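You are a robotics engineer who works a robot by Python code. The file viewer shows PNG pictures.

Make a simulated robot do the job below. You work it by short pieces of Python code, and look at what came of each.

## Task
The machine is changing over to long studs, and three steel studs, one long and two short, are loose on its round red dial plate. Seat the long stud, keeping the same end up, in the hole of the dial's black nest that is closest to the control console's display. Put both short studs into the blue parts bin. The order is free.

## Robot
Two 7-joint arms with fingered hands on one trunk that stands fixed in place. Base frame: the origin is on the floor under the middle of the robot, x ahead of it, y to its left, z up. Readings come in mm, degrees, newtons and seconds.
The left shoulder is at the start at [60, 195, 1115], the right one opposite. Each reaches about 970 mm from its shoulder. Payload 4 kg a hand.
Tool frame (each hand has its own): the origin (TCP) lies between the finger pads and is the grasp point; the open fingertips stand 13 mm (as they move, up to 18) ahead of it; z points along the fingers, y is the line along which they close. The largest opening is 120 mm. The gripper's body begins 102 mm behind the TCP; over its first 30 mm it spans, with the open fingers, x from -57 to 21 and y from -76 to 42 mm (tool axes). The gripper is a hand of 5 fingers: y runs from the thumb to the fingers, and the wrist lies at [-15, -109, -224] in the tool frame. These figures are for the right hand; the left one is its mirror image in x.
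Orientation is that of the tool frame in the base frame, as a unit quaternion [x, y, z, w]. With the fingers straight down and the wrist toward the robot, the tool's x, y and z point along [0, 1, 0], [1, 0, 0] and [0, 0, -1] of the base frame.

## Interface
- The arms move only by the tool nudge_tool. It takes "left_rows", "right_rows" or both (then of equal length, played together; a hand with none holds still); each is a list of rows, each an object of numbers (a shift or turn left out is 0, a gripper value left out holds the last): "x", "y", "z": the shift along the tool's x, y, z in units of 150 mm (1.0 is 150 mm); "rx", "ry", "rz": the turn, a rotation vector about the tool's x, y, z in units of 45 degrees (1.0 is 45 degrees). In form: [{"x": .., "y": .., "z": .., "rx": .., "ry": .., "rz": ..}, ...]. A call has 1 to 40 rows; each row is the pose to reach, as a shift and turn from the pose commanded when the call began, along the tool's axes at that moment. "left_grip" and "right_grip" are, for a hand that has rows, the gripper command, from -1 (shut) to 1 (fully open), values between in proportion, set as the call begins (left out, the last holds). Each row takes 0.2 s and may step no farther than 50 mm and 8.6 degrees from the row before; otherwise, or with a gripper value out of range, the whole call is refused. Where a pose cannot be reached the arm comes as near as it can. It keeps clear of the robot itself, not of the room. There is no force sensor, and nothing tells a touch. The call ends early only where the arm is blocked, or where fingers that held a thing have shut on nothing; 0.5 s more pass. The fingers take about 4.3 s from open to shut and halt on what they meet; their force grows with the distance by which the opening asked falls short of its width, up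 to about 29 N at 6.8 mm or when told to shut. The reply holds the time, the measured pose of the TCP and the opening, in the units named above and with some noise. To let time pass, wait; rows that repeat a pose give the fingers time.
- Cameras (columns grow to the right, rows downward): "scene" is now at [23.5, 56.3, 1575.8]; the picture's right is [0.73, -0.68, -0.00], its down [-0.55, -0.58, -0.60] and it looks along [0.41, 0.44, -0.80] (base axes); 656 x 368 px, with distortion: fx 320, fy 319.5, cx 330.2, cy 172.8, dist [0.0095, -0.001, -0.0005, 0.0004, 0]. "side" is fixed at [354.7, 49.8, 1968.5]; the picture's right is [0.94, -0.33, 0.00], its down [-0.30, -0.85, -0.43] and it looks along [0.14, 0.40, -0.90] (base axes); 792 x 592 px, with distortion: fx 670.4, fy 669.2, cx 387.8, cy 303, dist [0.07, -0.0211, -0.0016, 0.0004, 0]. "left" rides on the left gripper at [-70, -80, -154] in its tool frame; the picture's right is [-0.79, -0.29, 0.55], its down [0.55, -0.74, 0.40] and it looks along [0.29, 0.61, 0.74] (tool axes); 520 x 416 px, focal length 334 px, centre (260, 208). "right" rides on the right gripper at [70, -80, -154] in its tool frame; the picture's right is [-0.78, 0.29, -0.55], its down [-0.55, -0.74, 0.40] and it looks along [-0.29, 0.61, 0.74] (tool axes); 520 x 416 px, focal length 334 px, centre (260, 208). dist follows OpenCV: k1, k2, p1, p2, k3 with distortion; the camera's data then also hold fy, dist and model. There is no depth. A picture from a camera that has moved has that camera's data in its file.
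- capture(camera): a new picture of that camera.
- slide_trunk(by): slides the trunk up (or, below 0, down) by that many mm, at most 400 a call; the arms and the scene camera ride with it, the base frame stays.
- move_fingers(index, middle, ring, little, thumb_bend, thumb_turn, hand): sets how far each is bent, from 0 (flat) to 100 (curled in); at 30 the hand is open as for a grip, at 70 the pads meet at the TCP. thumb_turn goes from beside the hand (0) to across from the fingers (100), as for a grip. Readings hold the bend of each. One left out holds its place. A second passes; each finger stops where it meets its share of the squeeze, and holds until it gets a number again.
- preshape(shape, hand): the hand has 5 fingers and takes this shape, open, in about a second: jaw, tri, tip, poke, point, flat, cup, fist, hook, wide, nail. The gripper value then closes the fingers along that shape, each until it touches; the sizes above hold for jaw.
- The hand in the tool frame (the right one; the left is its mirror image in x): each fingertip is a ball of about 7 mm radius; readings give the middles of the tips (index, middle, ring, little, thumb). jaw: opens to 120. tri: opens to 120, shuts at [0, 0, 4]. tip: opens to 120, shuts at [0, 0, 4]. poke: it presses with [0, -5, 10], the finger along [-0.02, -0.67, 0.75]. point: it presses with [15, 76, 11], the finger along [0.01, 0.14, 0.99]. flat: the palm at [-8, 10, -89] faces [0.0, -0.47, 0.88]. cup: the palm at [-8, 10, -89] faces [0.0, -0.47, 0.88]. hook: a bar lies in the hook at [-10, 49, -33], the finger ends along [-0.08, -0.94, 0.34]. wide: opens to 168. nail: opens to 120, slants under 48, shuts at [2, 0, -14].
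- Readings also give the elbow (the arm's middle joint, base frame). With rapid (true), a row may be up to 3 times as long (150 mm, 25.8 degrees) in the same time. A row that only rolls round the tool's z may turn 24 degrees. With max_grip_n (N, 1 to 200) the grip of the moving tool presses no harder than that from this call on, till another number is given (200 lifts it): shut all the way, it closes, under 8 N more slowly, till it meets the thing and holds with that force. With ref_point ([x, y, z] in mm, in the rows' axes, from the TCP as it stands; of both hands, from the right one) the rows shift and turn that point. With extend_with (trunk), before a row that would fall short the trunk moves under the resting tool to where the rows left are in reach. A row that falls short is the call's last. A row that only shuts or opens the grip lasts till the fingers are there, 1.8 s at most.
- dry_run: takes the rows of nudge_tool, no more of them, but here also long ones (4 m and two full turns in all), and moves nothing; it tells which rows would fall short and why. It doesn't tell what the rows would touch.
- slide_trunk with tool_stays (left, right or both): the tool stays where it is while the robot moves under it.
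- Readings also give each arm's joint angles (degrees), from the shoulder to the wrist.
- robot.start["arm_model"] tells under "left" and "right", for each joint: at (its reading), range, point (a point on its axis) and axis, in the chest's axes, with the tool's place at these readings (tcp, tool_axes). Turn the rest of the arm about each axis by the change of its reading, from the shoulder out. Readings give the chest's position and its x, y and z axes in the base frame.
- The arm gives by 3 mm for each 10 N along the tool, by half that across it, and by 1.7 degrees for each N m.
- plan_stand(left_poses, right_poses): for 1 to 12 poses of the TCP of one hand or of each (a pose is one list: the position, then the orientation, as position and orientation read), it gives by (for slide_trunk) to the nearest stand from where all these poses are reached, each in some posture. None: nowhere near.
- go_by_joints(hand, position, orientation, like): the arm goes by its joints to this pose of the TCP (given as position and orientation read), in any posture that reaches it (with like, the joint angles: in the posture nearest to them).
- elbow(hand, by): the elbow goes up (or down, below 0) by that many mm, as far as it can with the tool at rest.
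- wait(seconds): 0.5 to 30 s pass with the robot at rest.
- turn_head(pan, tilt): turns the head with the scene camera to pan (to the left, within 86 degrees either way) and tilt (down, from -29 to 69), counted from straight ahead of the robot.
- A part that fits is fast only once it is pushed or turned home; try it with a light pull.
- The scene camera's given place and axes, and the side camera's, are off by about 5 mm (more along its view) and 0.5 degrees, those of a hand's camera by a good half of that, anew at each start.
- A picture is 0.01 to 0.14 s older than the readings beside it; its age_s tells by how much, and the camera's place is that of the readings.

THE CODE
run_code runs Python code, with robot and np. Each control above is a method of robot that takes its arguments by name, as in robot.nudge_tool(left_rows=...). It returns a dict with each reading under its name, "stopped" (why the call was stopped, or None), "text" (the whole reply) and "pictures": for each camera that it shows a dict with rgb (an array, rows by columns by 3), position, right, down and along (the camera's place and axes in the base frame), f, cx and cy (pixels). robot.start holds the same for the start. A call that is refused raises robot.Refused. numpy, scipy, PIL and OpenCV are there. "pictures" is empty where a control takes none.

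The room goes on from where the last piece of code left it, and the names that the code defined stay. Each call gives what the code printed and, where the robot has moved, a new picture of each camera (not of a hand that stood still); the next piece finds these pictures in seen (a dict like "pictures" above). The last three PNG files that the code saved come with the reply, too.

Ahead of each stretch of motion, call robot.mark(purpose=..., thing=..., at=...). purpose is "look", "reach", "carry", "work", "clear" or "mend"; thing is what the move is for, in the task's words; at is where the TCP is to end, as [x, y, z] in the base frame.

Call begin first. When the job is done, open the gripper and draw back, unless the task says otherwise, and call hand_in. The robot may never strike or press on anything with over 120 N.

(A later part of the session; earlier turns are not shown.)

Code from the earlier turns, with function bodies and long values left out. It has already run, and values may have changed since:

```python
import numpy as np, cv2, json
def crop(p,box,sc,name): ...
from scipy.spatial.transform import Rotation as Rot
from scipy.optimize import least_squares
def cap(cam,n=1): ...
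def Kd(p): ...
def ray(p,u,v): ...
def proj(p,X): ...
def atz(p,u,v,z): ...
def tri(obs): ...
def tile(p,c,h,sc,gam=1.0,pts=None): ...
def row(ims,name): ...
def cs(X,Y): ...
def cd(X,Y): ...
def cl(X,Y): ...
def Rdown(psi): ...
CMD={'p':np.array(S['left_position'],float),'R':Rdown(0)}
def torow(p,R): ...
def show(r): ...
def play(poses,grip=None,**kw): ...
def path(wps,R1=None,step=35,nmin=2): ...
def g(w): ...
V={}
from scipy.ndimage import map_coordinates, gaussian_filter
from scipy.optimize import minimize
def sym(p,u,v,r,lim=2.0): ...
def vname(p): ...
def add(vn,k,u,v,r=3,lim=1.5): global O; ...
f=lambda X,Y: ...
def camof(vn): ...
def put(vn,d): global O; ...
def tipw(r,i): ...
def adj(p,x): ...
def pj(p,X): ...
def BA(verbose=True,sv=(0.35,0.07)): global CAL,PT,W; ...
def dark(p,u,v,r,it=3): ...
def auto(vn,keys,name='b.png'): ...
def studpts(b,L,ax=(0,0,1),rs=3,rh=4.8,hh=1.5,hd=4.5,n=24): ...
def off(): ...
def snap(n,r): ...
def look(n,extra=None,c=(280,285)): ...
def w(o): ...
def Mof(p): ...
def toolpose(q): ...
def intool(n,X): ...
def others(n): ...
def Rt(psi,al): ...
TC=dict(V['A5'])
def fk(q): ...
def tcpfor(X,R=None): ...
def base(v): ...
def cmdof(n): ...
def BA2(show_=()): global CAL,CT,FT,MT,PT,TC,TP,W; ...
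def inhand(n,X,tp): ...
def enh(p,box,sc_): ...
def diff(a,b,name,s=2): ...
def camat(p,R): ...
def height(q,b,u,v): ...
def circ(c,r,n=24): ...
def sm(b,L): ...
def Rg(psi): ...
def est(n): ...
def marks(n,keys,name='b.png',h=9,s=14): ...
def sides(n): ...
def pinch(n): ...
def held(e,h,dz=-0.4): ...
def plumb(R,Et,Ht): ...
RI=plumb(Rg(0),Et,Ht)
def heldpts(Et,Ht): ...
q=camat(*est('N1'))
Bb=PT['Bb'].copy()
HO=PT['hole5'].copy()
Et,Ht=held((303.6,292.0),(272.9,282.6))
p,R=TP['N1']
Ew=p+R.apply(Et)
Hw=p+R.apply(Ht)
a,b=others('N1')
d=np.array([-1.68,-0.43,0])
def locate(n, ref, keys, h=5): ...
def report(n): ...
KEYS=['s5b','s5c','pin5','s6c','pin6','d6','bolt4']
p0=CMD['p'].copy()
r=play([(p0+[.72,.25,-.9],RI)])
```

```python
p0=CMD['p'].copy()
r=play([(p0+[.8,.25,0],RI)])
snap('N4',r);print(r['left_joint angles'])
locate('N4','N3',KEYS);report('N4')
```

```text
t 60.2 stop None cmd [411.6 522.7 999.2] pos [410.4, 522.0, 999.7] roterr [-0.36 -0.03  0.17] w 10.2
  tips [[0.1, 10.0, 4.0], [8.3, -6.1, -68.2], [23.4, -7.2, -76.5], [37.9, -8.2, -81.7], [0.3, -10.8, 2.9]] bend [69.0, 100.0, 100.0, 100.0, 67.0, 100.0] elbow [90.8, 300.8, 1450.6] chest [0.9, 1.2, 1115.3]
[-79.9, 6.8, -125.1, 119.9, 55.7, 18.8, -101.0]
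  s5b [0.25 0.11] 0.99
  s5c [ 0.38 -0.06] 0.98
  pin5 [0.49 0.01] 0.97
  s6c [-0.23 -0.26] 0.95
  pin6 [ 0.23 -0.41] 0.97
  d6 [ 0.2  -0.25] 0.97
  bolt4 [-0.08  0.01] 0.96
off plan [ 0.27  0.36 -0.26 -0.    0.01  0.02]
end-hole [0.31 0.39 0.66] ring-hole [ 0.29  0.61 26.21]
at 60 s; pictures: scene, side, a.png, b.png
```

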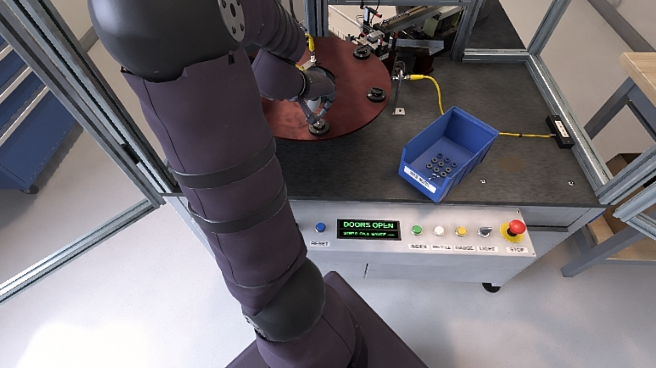

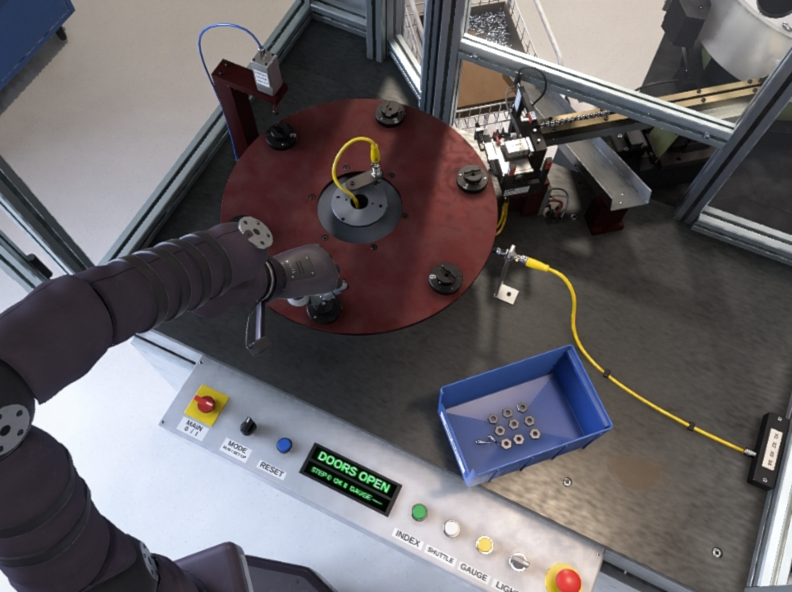

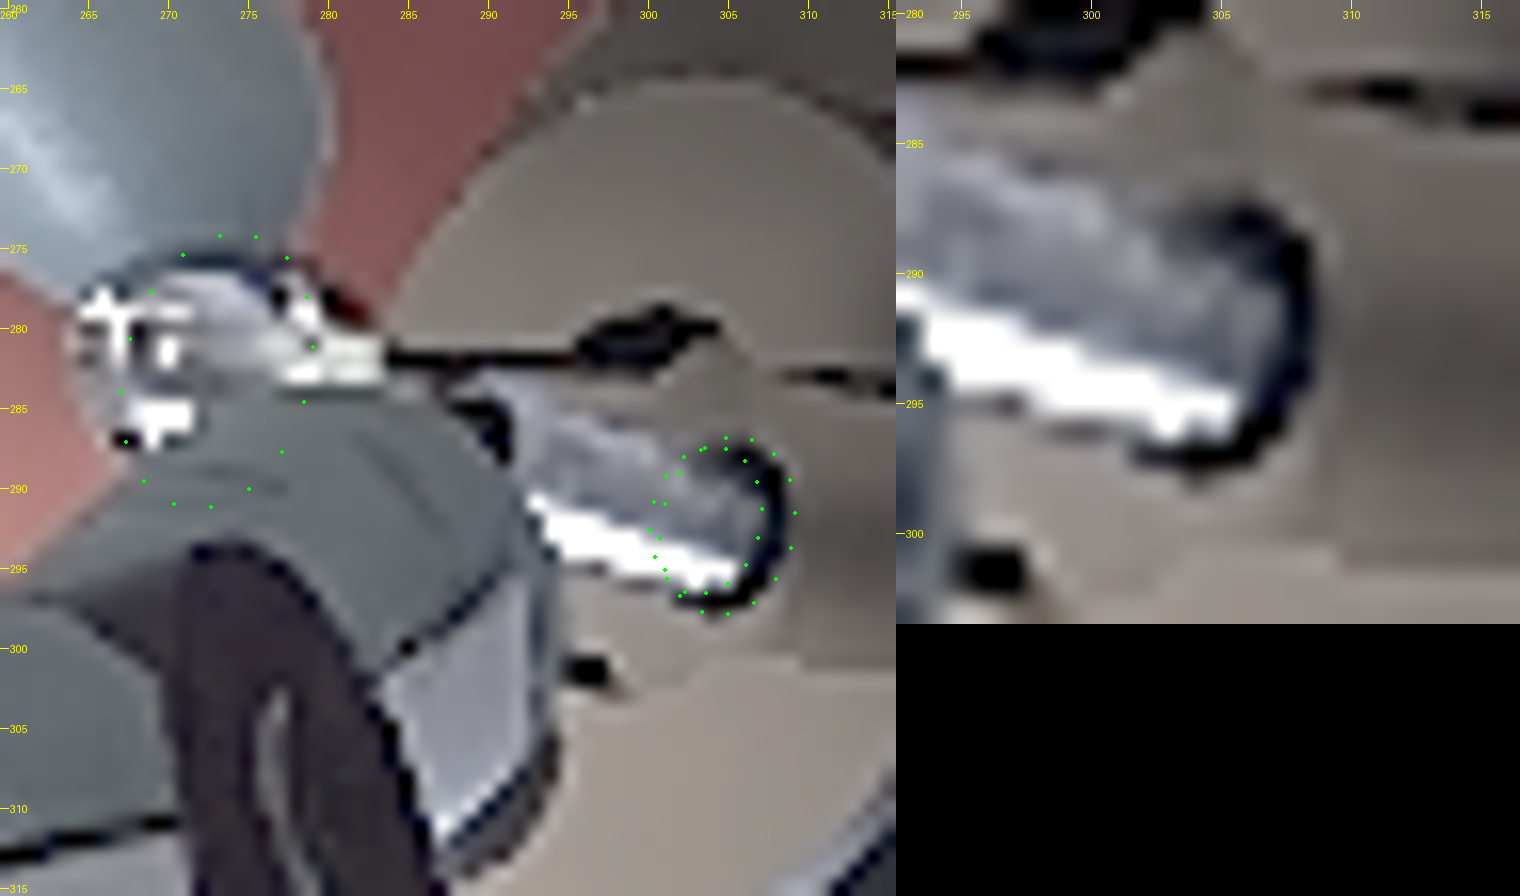

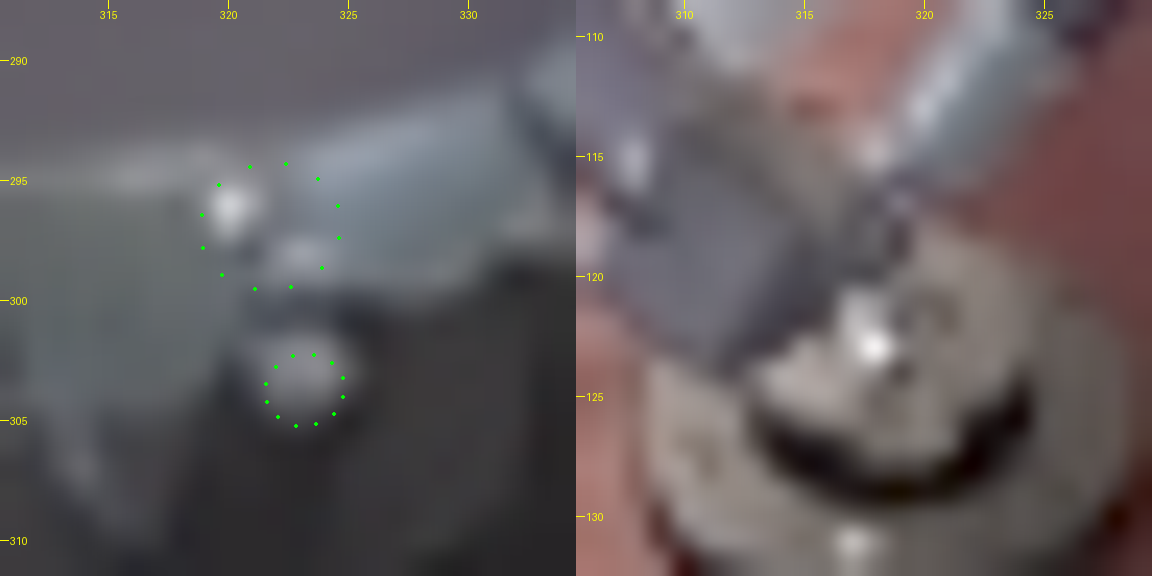

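```python
p0=CMD['p'].copy()
r=play([(p0+[-.1,-.15,-1.2],RI),(p0+[-.1,-.15,-2.5],RI),(p0+[-.1,-.15,-3.8],RI)])
snap('N5',r);print(r['left_joint angles'])
locate('N5','N4',KEYS);report('N5')
```

```text
t 61.4 stop None cmd [411.5 522.6 995.4] pos [410.6, 521.8, 997.1] roterr [-0.27  0.07  0.02] w 10.2
  tips [[0.1, 10.0, 4.0], [8.3, -6.1, -68.2], [23.4, -7.2, -76.5], [37.9, -8.2, -81.7], [0.3, -10.8, 2.9]] bend [69.0, 100.0, 100.0, 100.0, 67.0, 100.0] elbow [94.6, 306.0, 1450.4] chest [0.9, 1.2, 1115.3]
[-80.0, 6.1, -124.8, 120.0, 55.9, 18.0, -101.6]
  s5b [0.42 0.8 ] 0.99
  s5c [0.46 0.58] 0.96
  pin5 [0.26 0.89] 0.96
  s6c [0.07 0.71] 0.86
  pin6 [0.07 0.3 ] 0.98
  d6 [0.15 0.39] 0.97
  bolt4 [0.28 0.61] 0.94
off plan [ 0.37 -0.14  0.27  0.03  0.01 -0.02]
end-hole [ 0.57  0.11 -2.87] ring-hole [ 0.56  0.32 22.68]
at 61 s; pictures: scene, left, side, a.png, b.png
```

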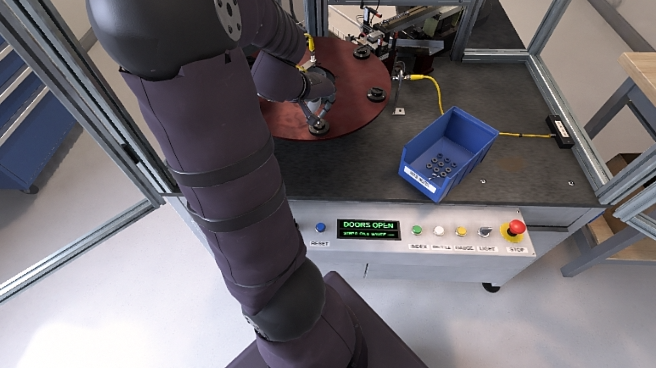

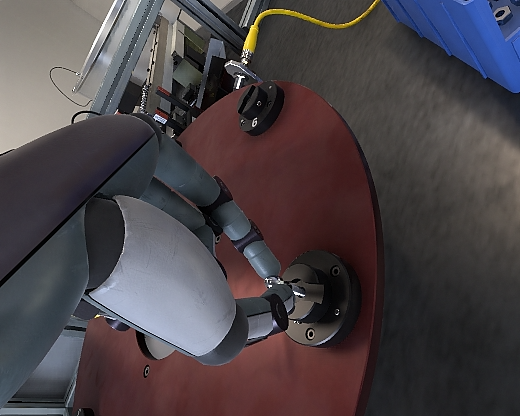

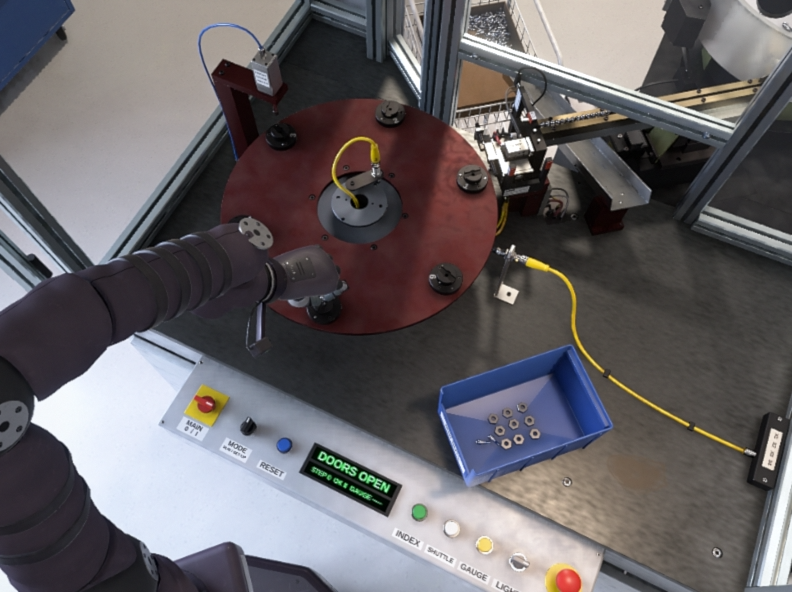

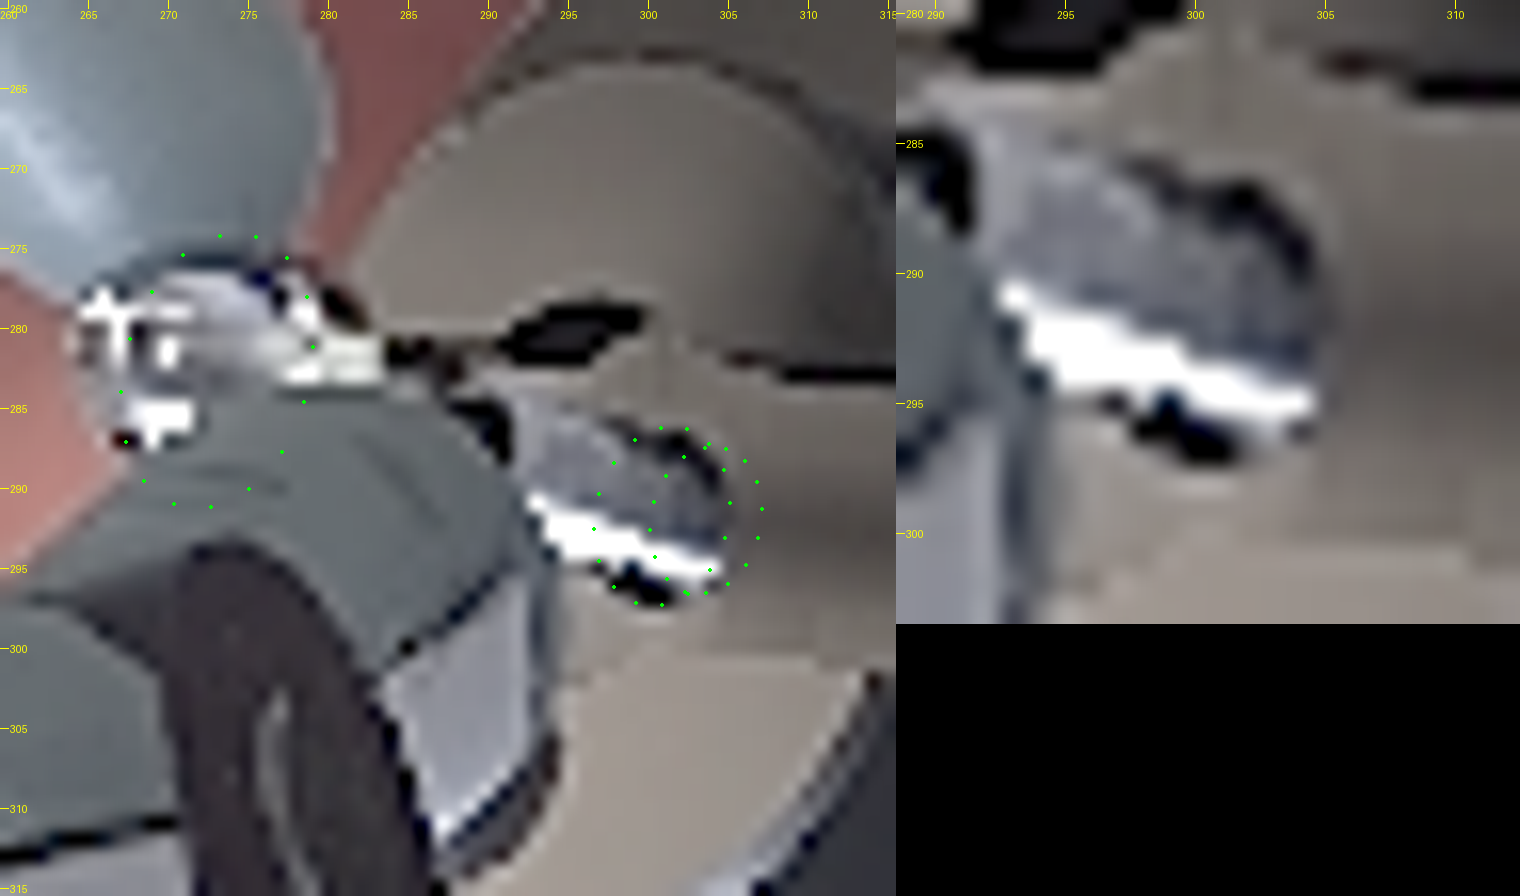

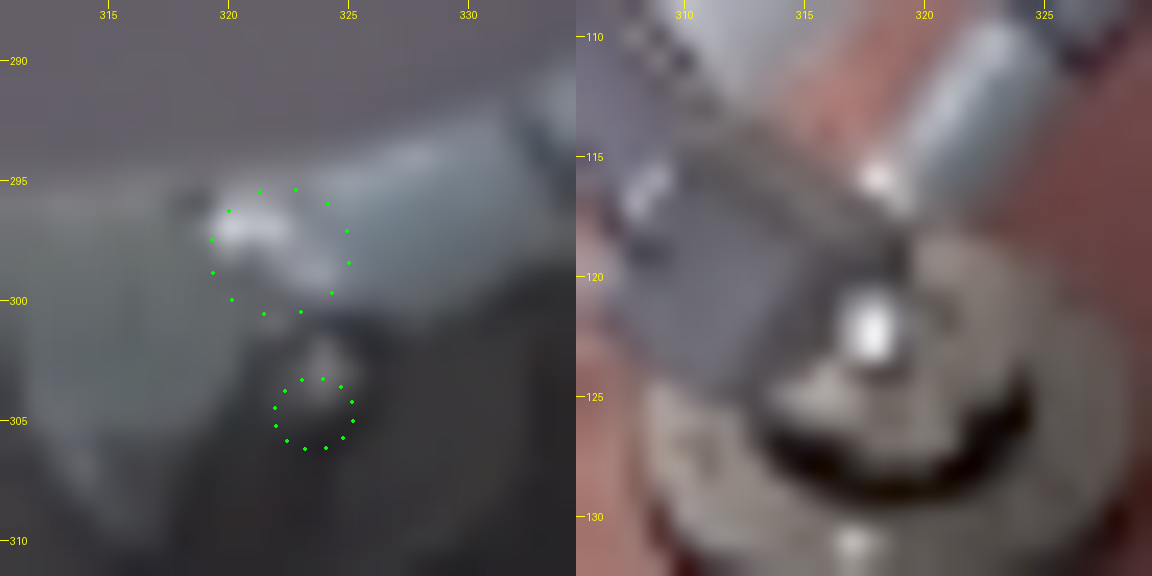

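```python
p,R=TP['N5']
low=min((p+R.apply([-.2,10,4]))[2]-7,(p+R.apply([-.2,-10.6,3]))[2]-8);dz=low-(HO[2]+5)-1.0;print(low,dz)
p0=CMD['p'].copy()
r=play([(p0+np.array([-.3,-.05,-dz])*f,RI) for f in (.25,.5,.78,1)])
snap('N6',r)
locate('N6','N5',KEYS);report('N6')
```

```text
984.4739628182788 8.38360273705689
t 62.7 stop None cmd [411.2 522.5 987. ] pos [410.6, 520.7, 988.0] roterr [-0.28 -0.09  0.08] w 10.2
  tips [[0.1, 10.0, 4.0], [8.3, -6.1, -68.2], [23.4, -7.2, -76.5], [37.9, -8.2, -81.7], [0.3, -10.8, 2.9]] bend [68.0, 100.0, 100.0, 100.0, 67.0, 100.0] elbow [90.6, 310.6, 1447.1] chest [0.9, 1.1, 1115.3]
  s5b [-0.39 -0.55] 0.98
  s5c [-0.42 -0.03] 0.88
  pin5 [-0.45 -0.11] 0.78
  s6c [0.11 0.18] 0.82
  pin6 [0.23 0.56] 0.98
  d6 [0.14 0.46] 0.97
  bolt4 [ 0.37 -0.85] 0.91
off plan [-0.73 -0.64  0.71 -0.02 -0.03  0.07]
end-hole [ -0.44  -0.59 -10.54] ring-hole [-0.47 -0.37 15.01]
at 63 s; pictures: scene, left, side, a.png, b.png
```

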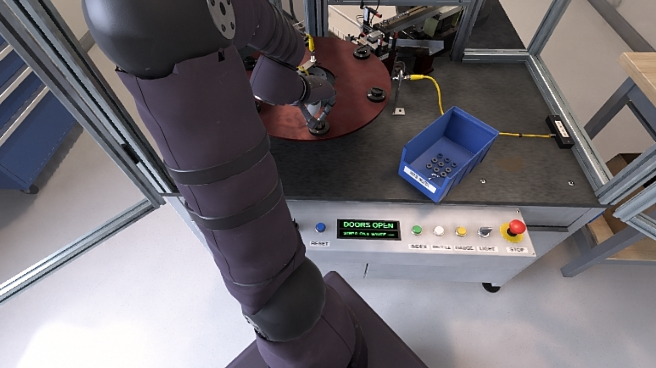

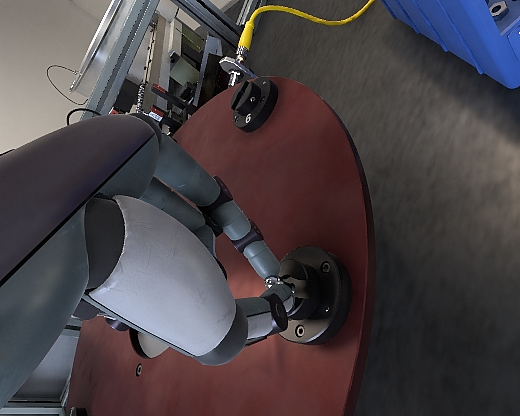

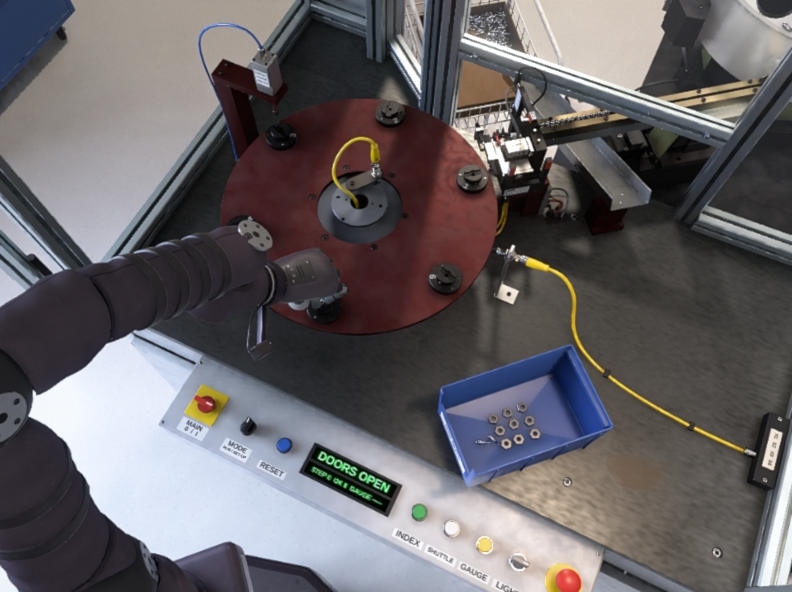

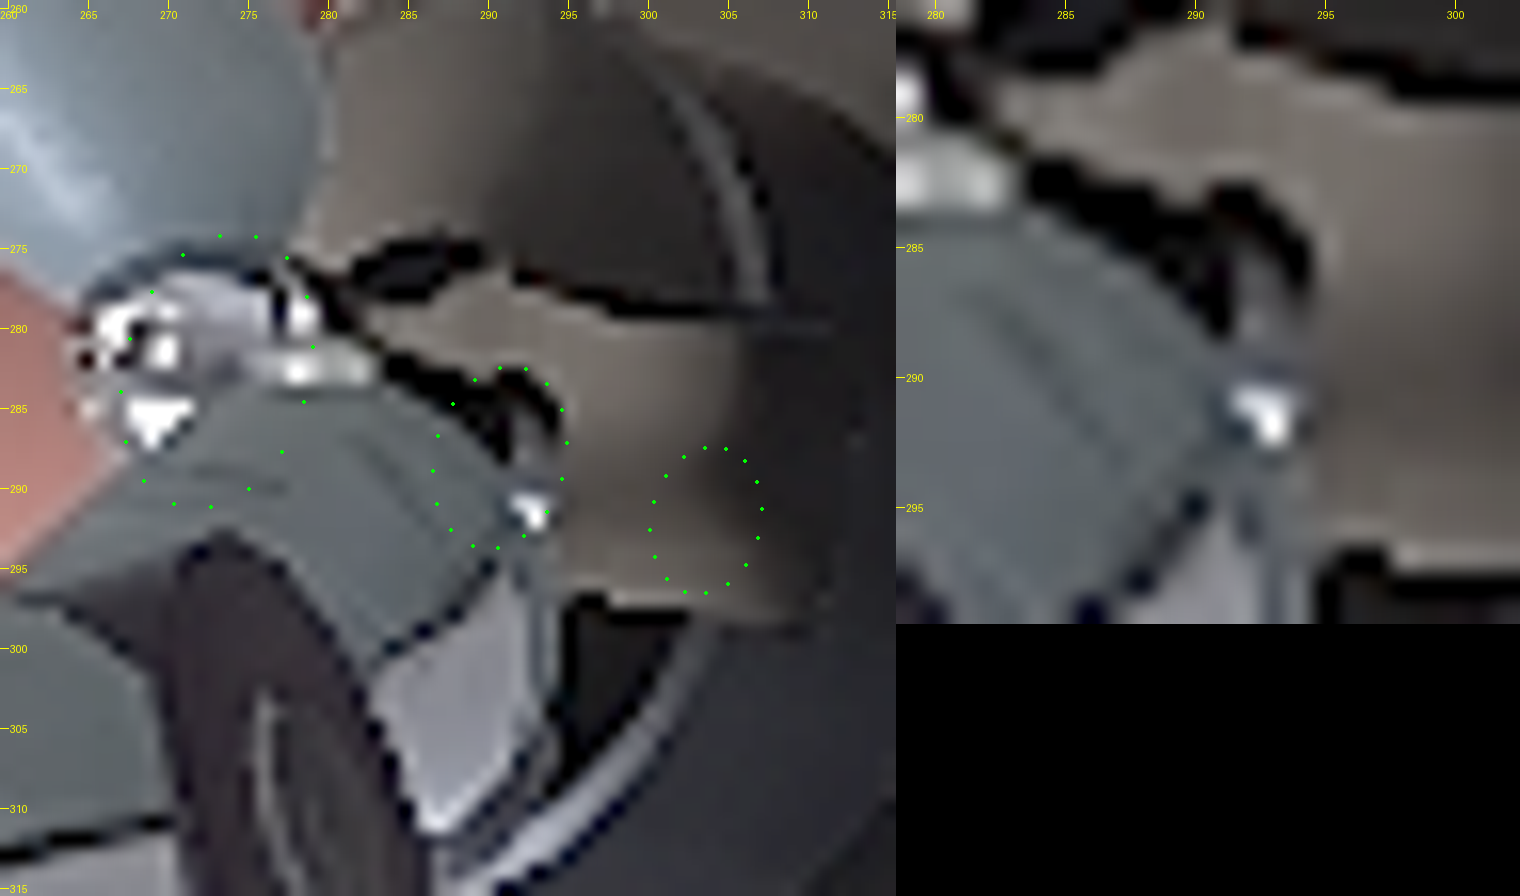

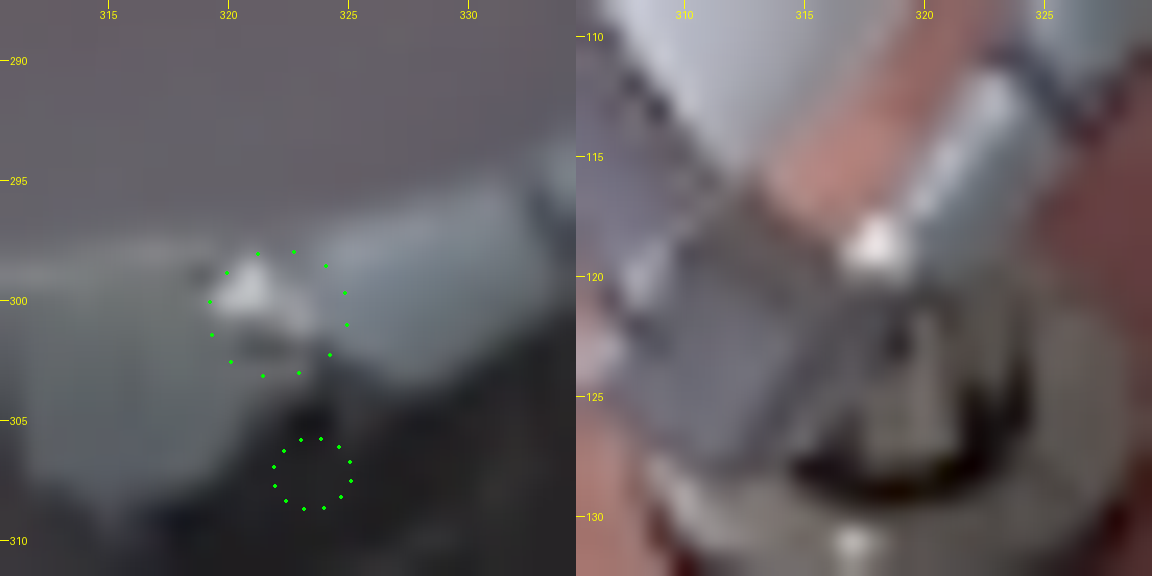

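```python
p0=CMD['p'].copy()
robot.mark(purpose='clear',thing='long stud',at=list((p0+[0,0,22]).round()))
r=play([(p0,RI)]*3+[(p0+[0,0,z],RI) for z in (4,13,22)],grip=g(34))
snap('N7',r)
locate('N7','N1',KEYS)
q=camat(*TP['N7'])
row([tile(V['N7'],pj(q,HO)[0],24,16,.7),tile(V['N7'],pj(q,HO)[0],24,16,.7,pj(q,np.vstack([circ(HO+[0,0,3.3],4.7),HO+[0,0,8.3]])))],'a.png')
row([tile(V['sdN7'],(323,302),16,18,.6),tile(V['scN7'],(318,121),16,18,.6)],'b.png')
```

```text
t 65.3 stop None cmd [ 411.2  522.5 1009. ] pos [410.4, 520.5, 1010.1] roterr [-0.27 -0.09  0.  ] w 33.9
  tips [[0.0, 23.0, 5.0], [7.0, -6.6, -56.3], [23.8, -10.0, -66.1], [36.6, -11.6, -72.8], [0.2, -25.1, 4.3]] bend [59.0, 93.0, 95.0, 96.0, 58.0, 100.0] elbow [96.1, 289.7, 1453.6] chest [0.9, 1.1, 1115.3]
  s5b [-0.95 -0.72] 0.99
  s5c [-1.14 -0.45] 0.98
  pin5 [-1.06 -0.46] 0.95
  s6c [-0.24 -0.19] 0.87
  pin6 [-0.3   0.47] 0.98
  d6 [-0.34  0.07] 0.97
  bolt4 [-0.21 -0.46] 0.95
off plan [-0.7  -0.55  0.14 -0.01 -0.02  0.01]
at 65 s; pictures: scene, left, side, a.png, b.png
```

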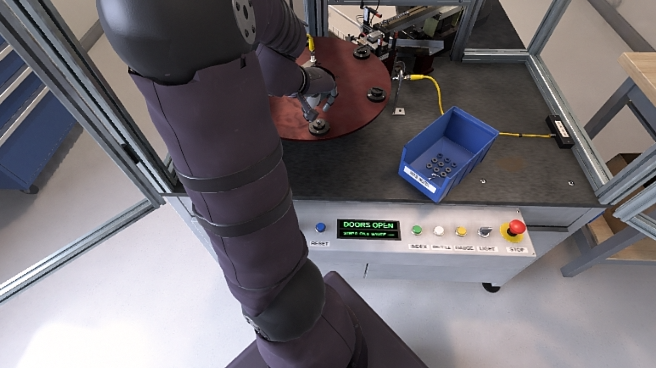

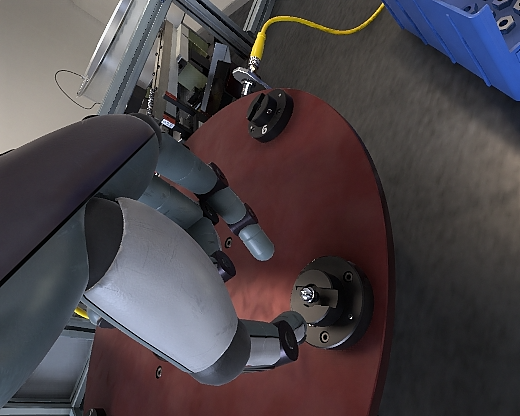

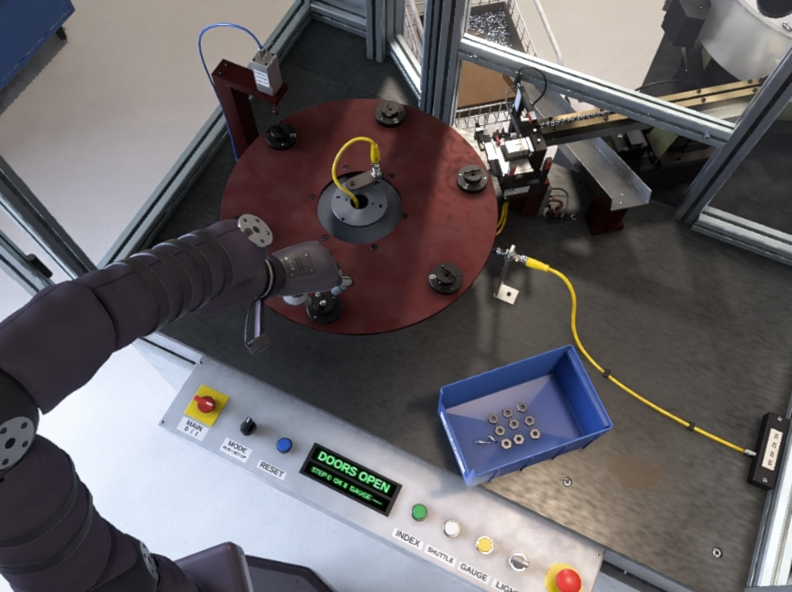

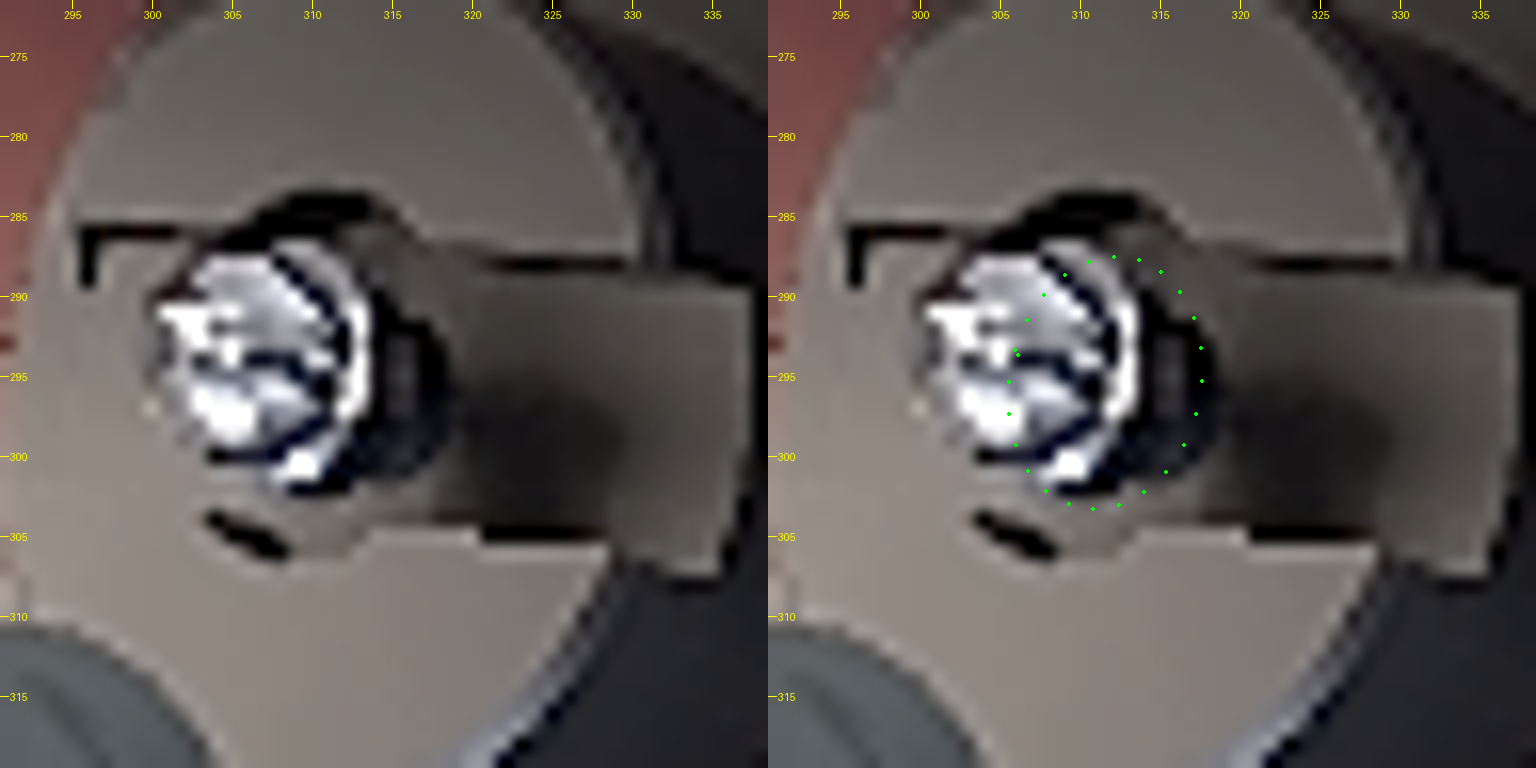

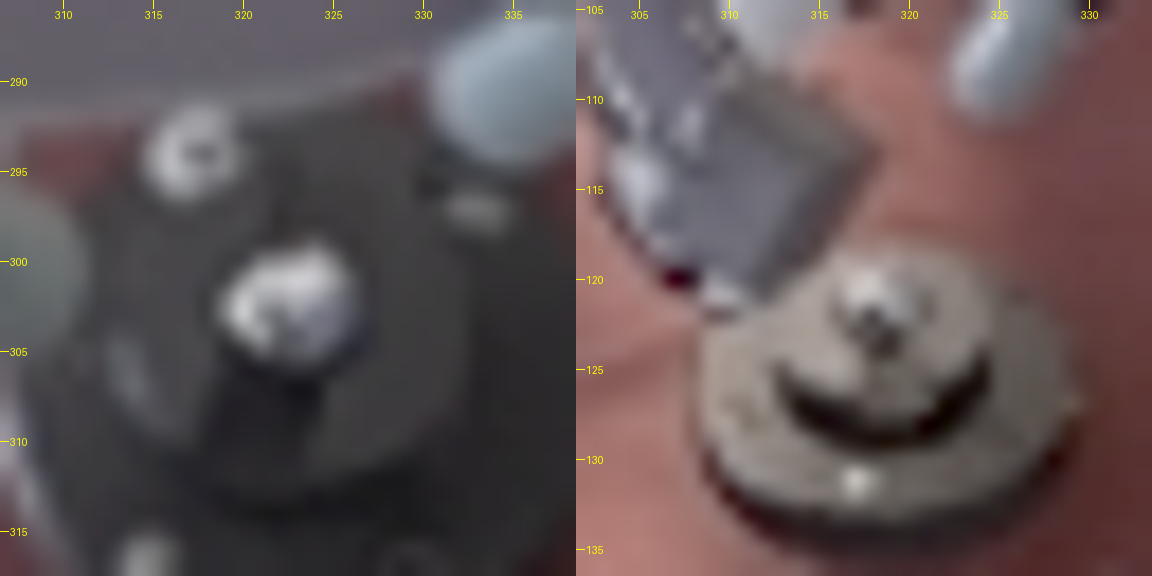

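```python
h,e=height(q,HO,307.7,294.3);print('ring over slot floor',h,e,'lower end z',HO[2]+h-25.45,'plate z',Bb[2],'slot floor',HO[2])
a,b=others('N7')
X,e=tri([(q,306.7,294.0),(a,322.6,302.2),(b,318.4,121.1)]);print('head',X-HO,e,'head z now',X[2],'when it stood on the plate',PT['Bh'][2])
print(height(q,HO,306.7,294.0)[0]+HO[2])
row([tile(V['N7'],pj(q,HO)[0],20,20,.7,pj(q,np.vstack([circ(np.r_[HO[:2],Bb[2]+25.45],4.7),circ(HO,3.25,16)])))],'a.png')
```

```text
ring over slot floor 6.800000000000001 0.13 lower end z 951.4403600812218 plate z 950.9890856075616 slot floor 970.0903600812219
head [-0.24891004 -0.39250185  8.65972724] [array([-0.4, -0.4]), array([-0.,  0.]), array([-0.1,  0.1])] head z now 978.7500873248094 when it stood on the plate 977.6830030495036
977.8403600812219
at 65 s; pictures: a.png
```

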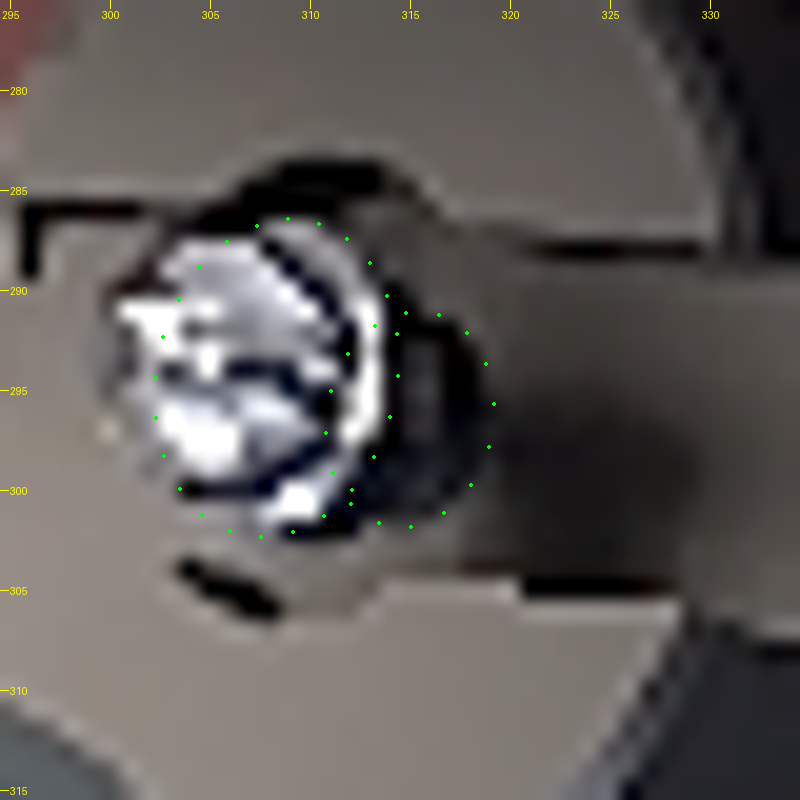

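```python
p,R=TP['N7'];tipnow=p+R.apply([0,23.3,5]);goal=np.r_[HO[:2],HO[2]+6.8+5.2+7]
d=goal-tipnow;print(d)
p0=CMD['p'].copy();pt=p0+d
robot.mark(purpose='work',thing='long stud',at=list((pt-[0,0,3.5]).round()))
r=play([(p0+d*[.35,.35,.1],RI),(p0+d*[.8,.8,.35],RI),(pt+[0,0,5],RI),(pt+[0,0,1],RI),(pt-[0,0,1.5],RI),(pt-[0,0,3.5],RI)])
snap('N8',r)
robot.mark(purpose='clear',thing='long stud',at=[370,450,1150])
r=play([(pt+[0,0,3],RI),(pt+[0,0,14],RI),(pt+[0,-3,28],RI)],grip=g(60))
snap('N9',r);locate('N9','N7',KEYS)
q9=camat(*TP['N9']);q8=camat(*est('N8'))
row([tile(V['N8'],pj(q8,HO)[0]-[6,0],28,12,.7),tile(V['N9'],pj(q9,HO)[0],21,16,.7,pj(q9,circ(HO+[0,0,6.8],4.7)))],'a.png')
```

```text
[-23.23980219   0.15259927 -19.11049199]
t 67.0 stop None cmd [387.9 522.7 986.4] pos [387.2, 519.8, 989.0] roterr [-0.19 -0.17 -0.  ] w 33.5
  tips [[-0.4, 20.6, 4.3], [7.0, -6.6, -56.3], [23.8, -10.0, -66.1], [36.6, -11.6, -72.8], [0.2, -25.1, 4.3]] bend [61.0, 93.0, 95.0, 96.0, 58.0, 100.0] elbow [98.3, 293.9, 1454.5] chest [0.5, 0.8, 1115.0]
t 68.2 stop None cmd [ 387.9  519.7 1017.9] pos [387.4, 519.5, 1017.5] roterr [-0.28 -0.09  0.08] w 62.8
  tips [[0.1, 37.4, 4.4], [7.0, -6.6, -56.3], [23.8, -10.0, -66.1], [36.6, -11.6, -72.8], [0.0, -37.6, 3.9]] bend [50.0, 93.0, 95.0, 96.0, 48.0, 100.0] elbow [106.6, 260.4, 1461.2] chest [0.9, 1.0, 1115.0]
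  s5b [-0.7 -0.3] 0.97
  s5c [-0.6 -0.1] 0.96
  pin5 [-0.6  -0.18] 0.93
  s6c [ 0.27 -0.32] 0.85
  pin6 [-0.41 -0.35] 0.99
  d6 [-0.41 -0.27] 0.99
  bolt4 [0.5 2.6] 0.42
off plan [-0.19 -0.14 -0.38 -0.05  0.    0.05]
at 68 s; pictures: scene, left, side, a.png
```

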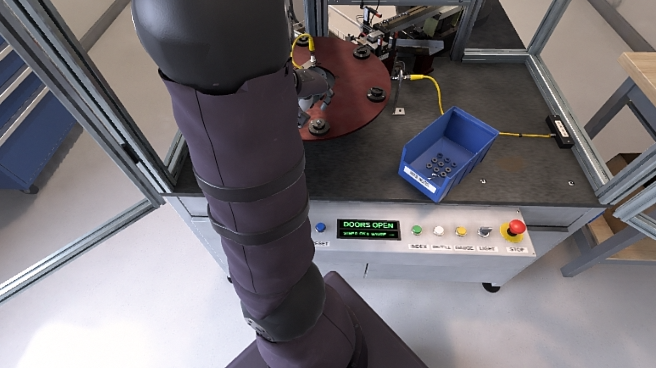

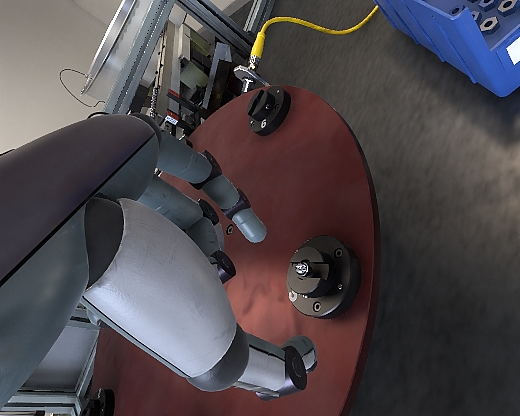

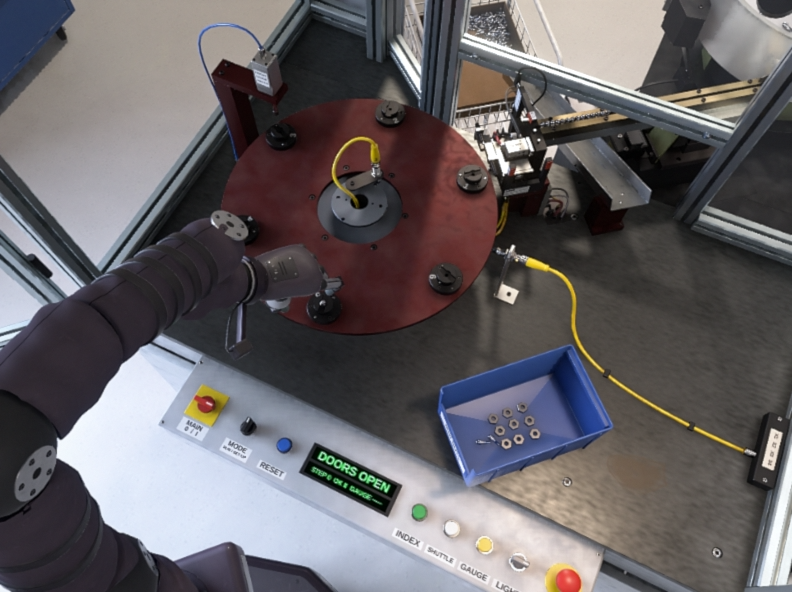

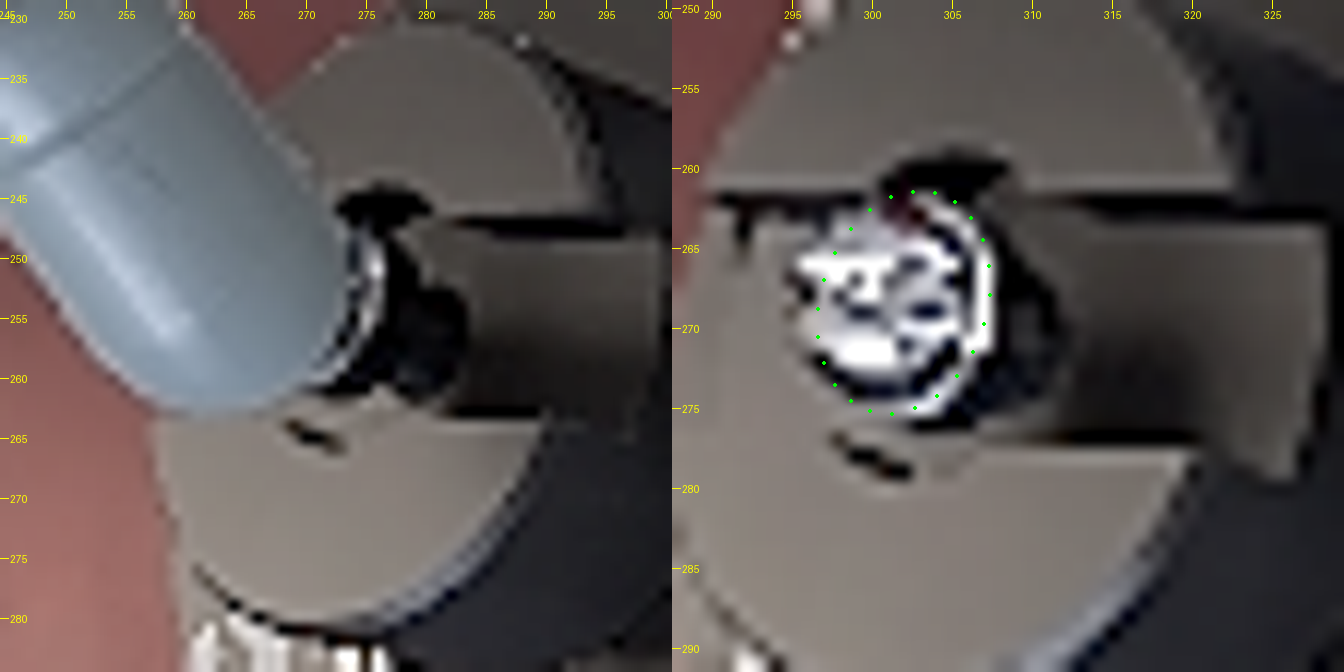

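```python
robot.mark(purpose='clear',thing='long stud',at=[370,460,1150])
ps=path([(370,460,1150)],step=35)
d=robot.dry_run(left_rows=[torow(*a) for a in ps]);print(d['text'])
if 'every row' in d['text']:
    r=play(ps,grip=1);snap('F',r)
    diff(V['sd'],V['sdF'],'a.png',1.6)
    row([tile(V['sdF'],(323,305),22,12,.7),tile(V['sdF'],(503,430),38,7,.8),tile(V['F'],pj(camat(*est('F')),HO)[0],33,8,.7)],'b.png')
```

```text
every row is in reach
left fingertips at the last pose, as now bent (base frame): [[406.0, 460.0, 1151.0], [355.0, 454.0, 1206.0], [351.0, 468.0, 1219.0], [349.0, 479.0, 1229.0], [332.0, 460.0, 1143.0]]
t 70.3 stop None cmd [ 370.  460. 1150.] pos [369.5, 458.5, 1149.8] roterr [-0.27 -0.09  0.  ] w 112.6
  tips [[-0.4, 67.1, 5.3], [7.0, -6.6, -56.3], [23.8, -10.0, -66.1], [36.6, -11.6, -72.8], [-0.1, -67.2, 1.7]] bend [30.0, 93.0, 95.0, 96.0, 34.0, 100.0] elbow [123.9, 95.9, 1451.5] chest [1.2, -0.2, 1114.8]
at 79 s; pictures: scene, left, side, a.png, b.png
```

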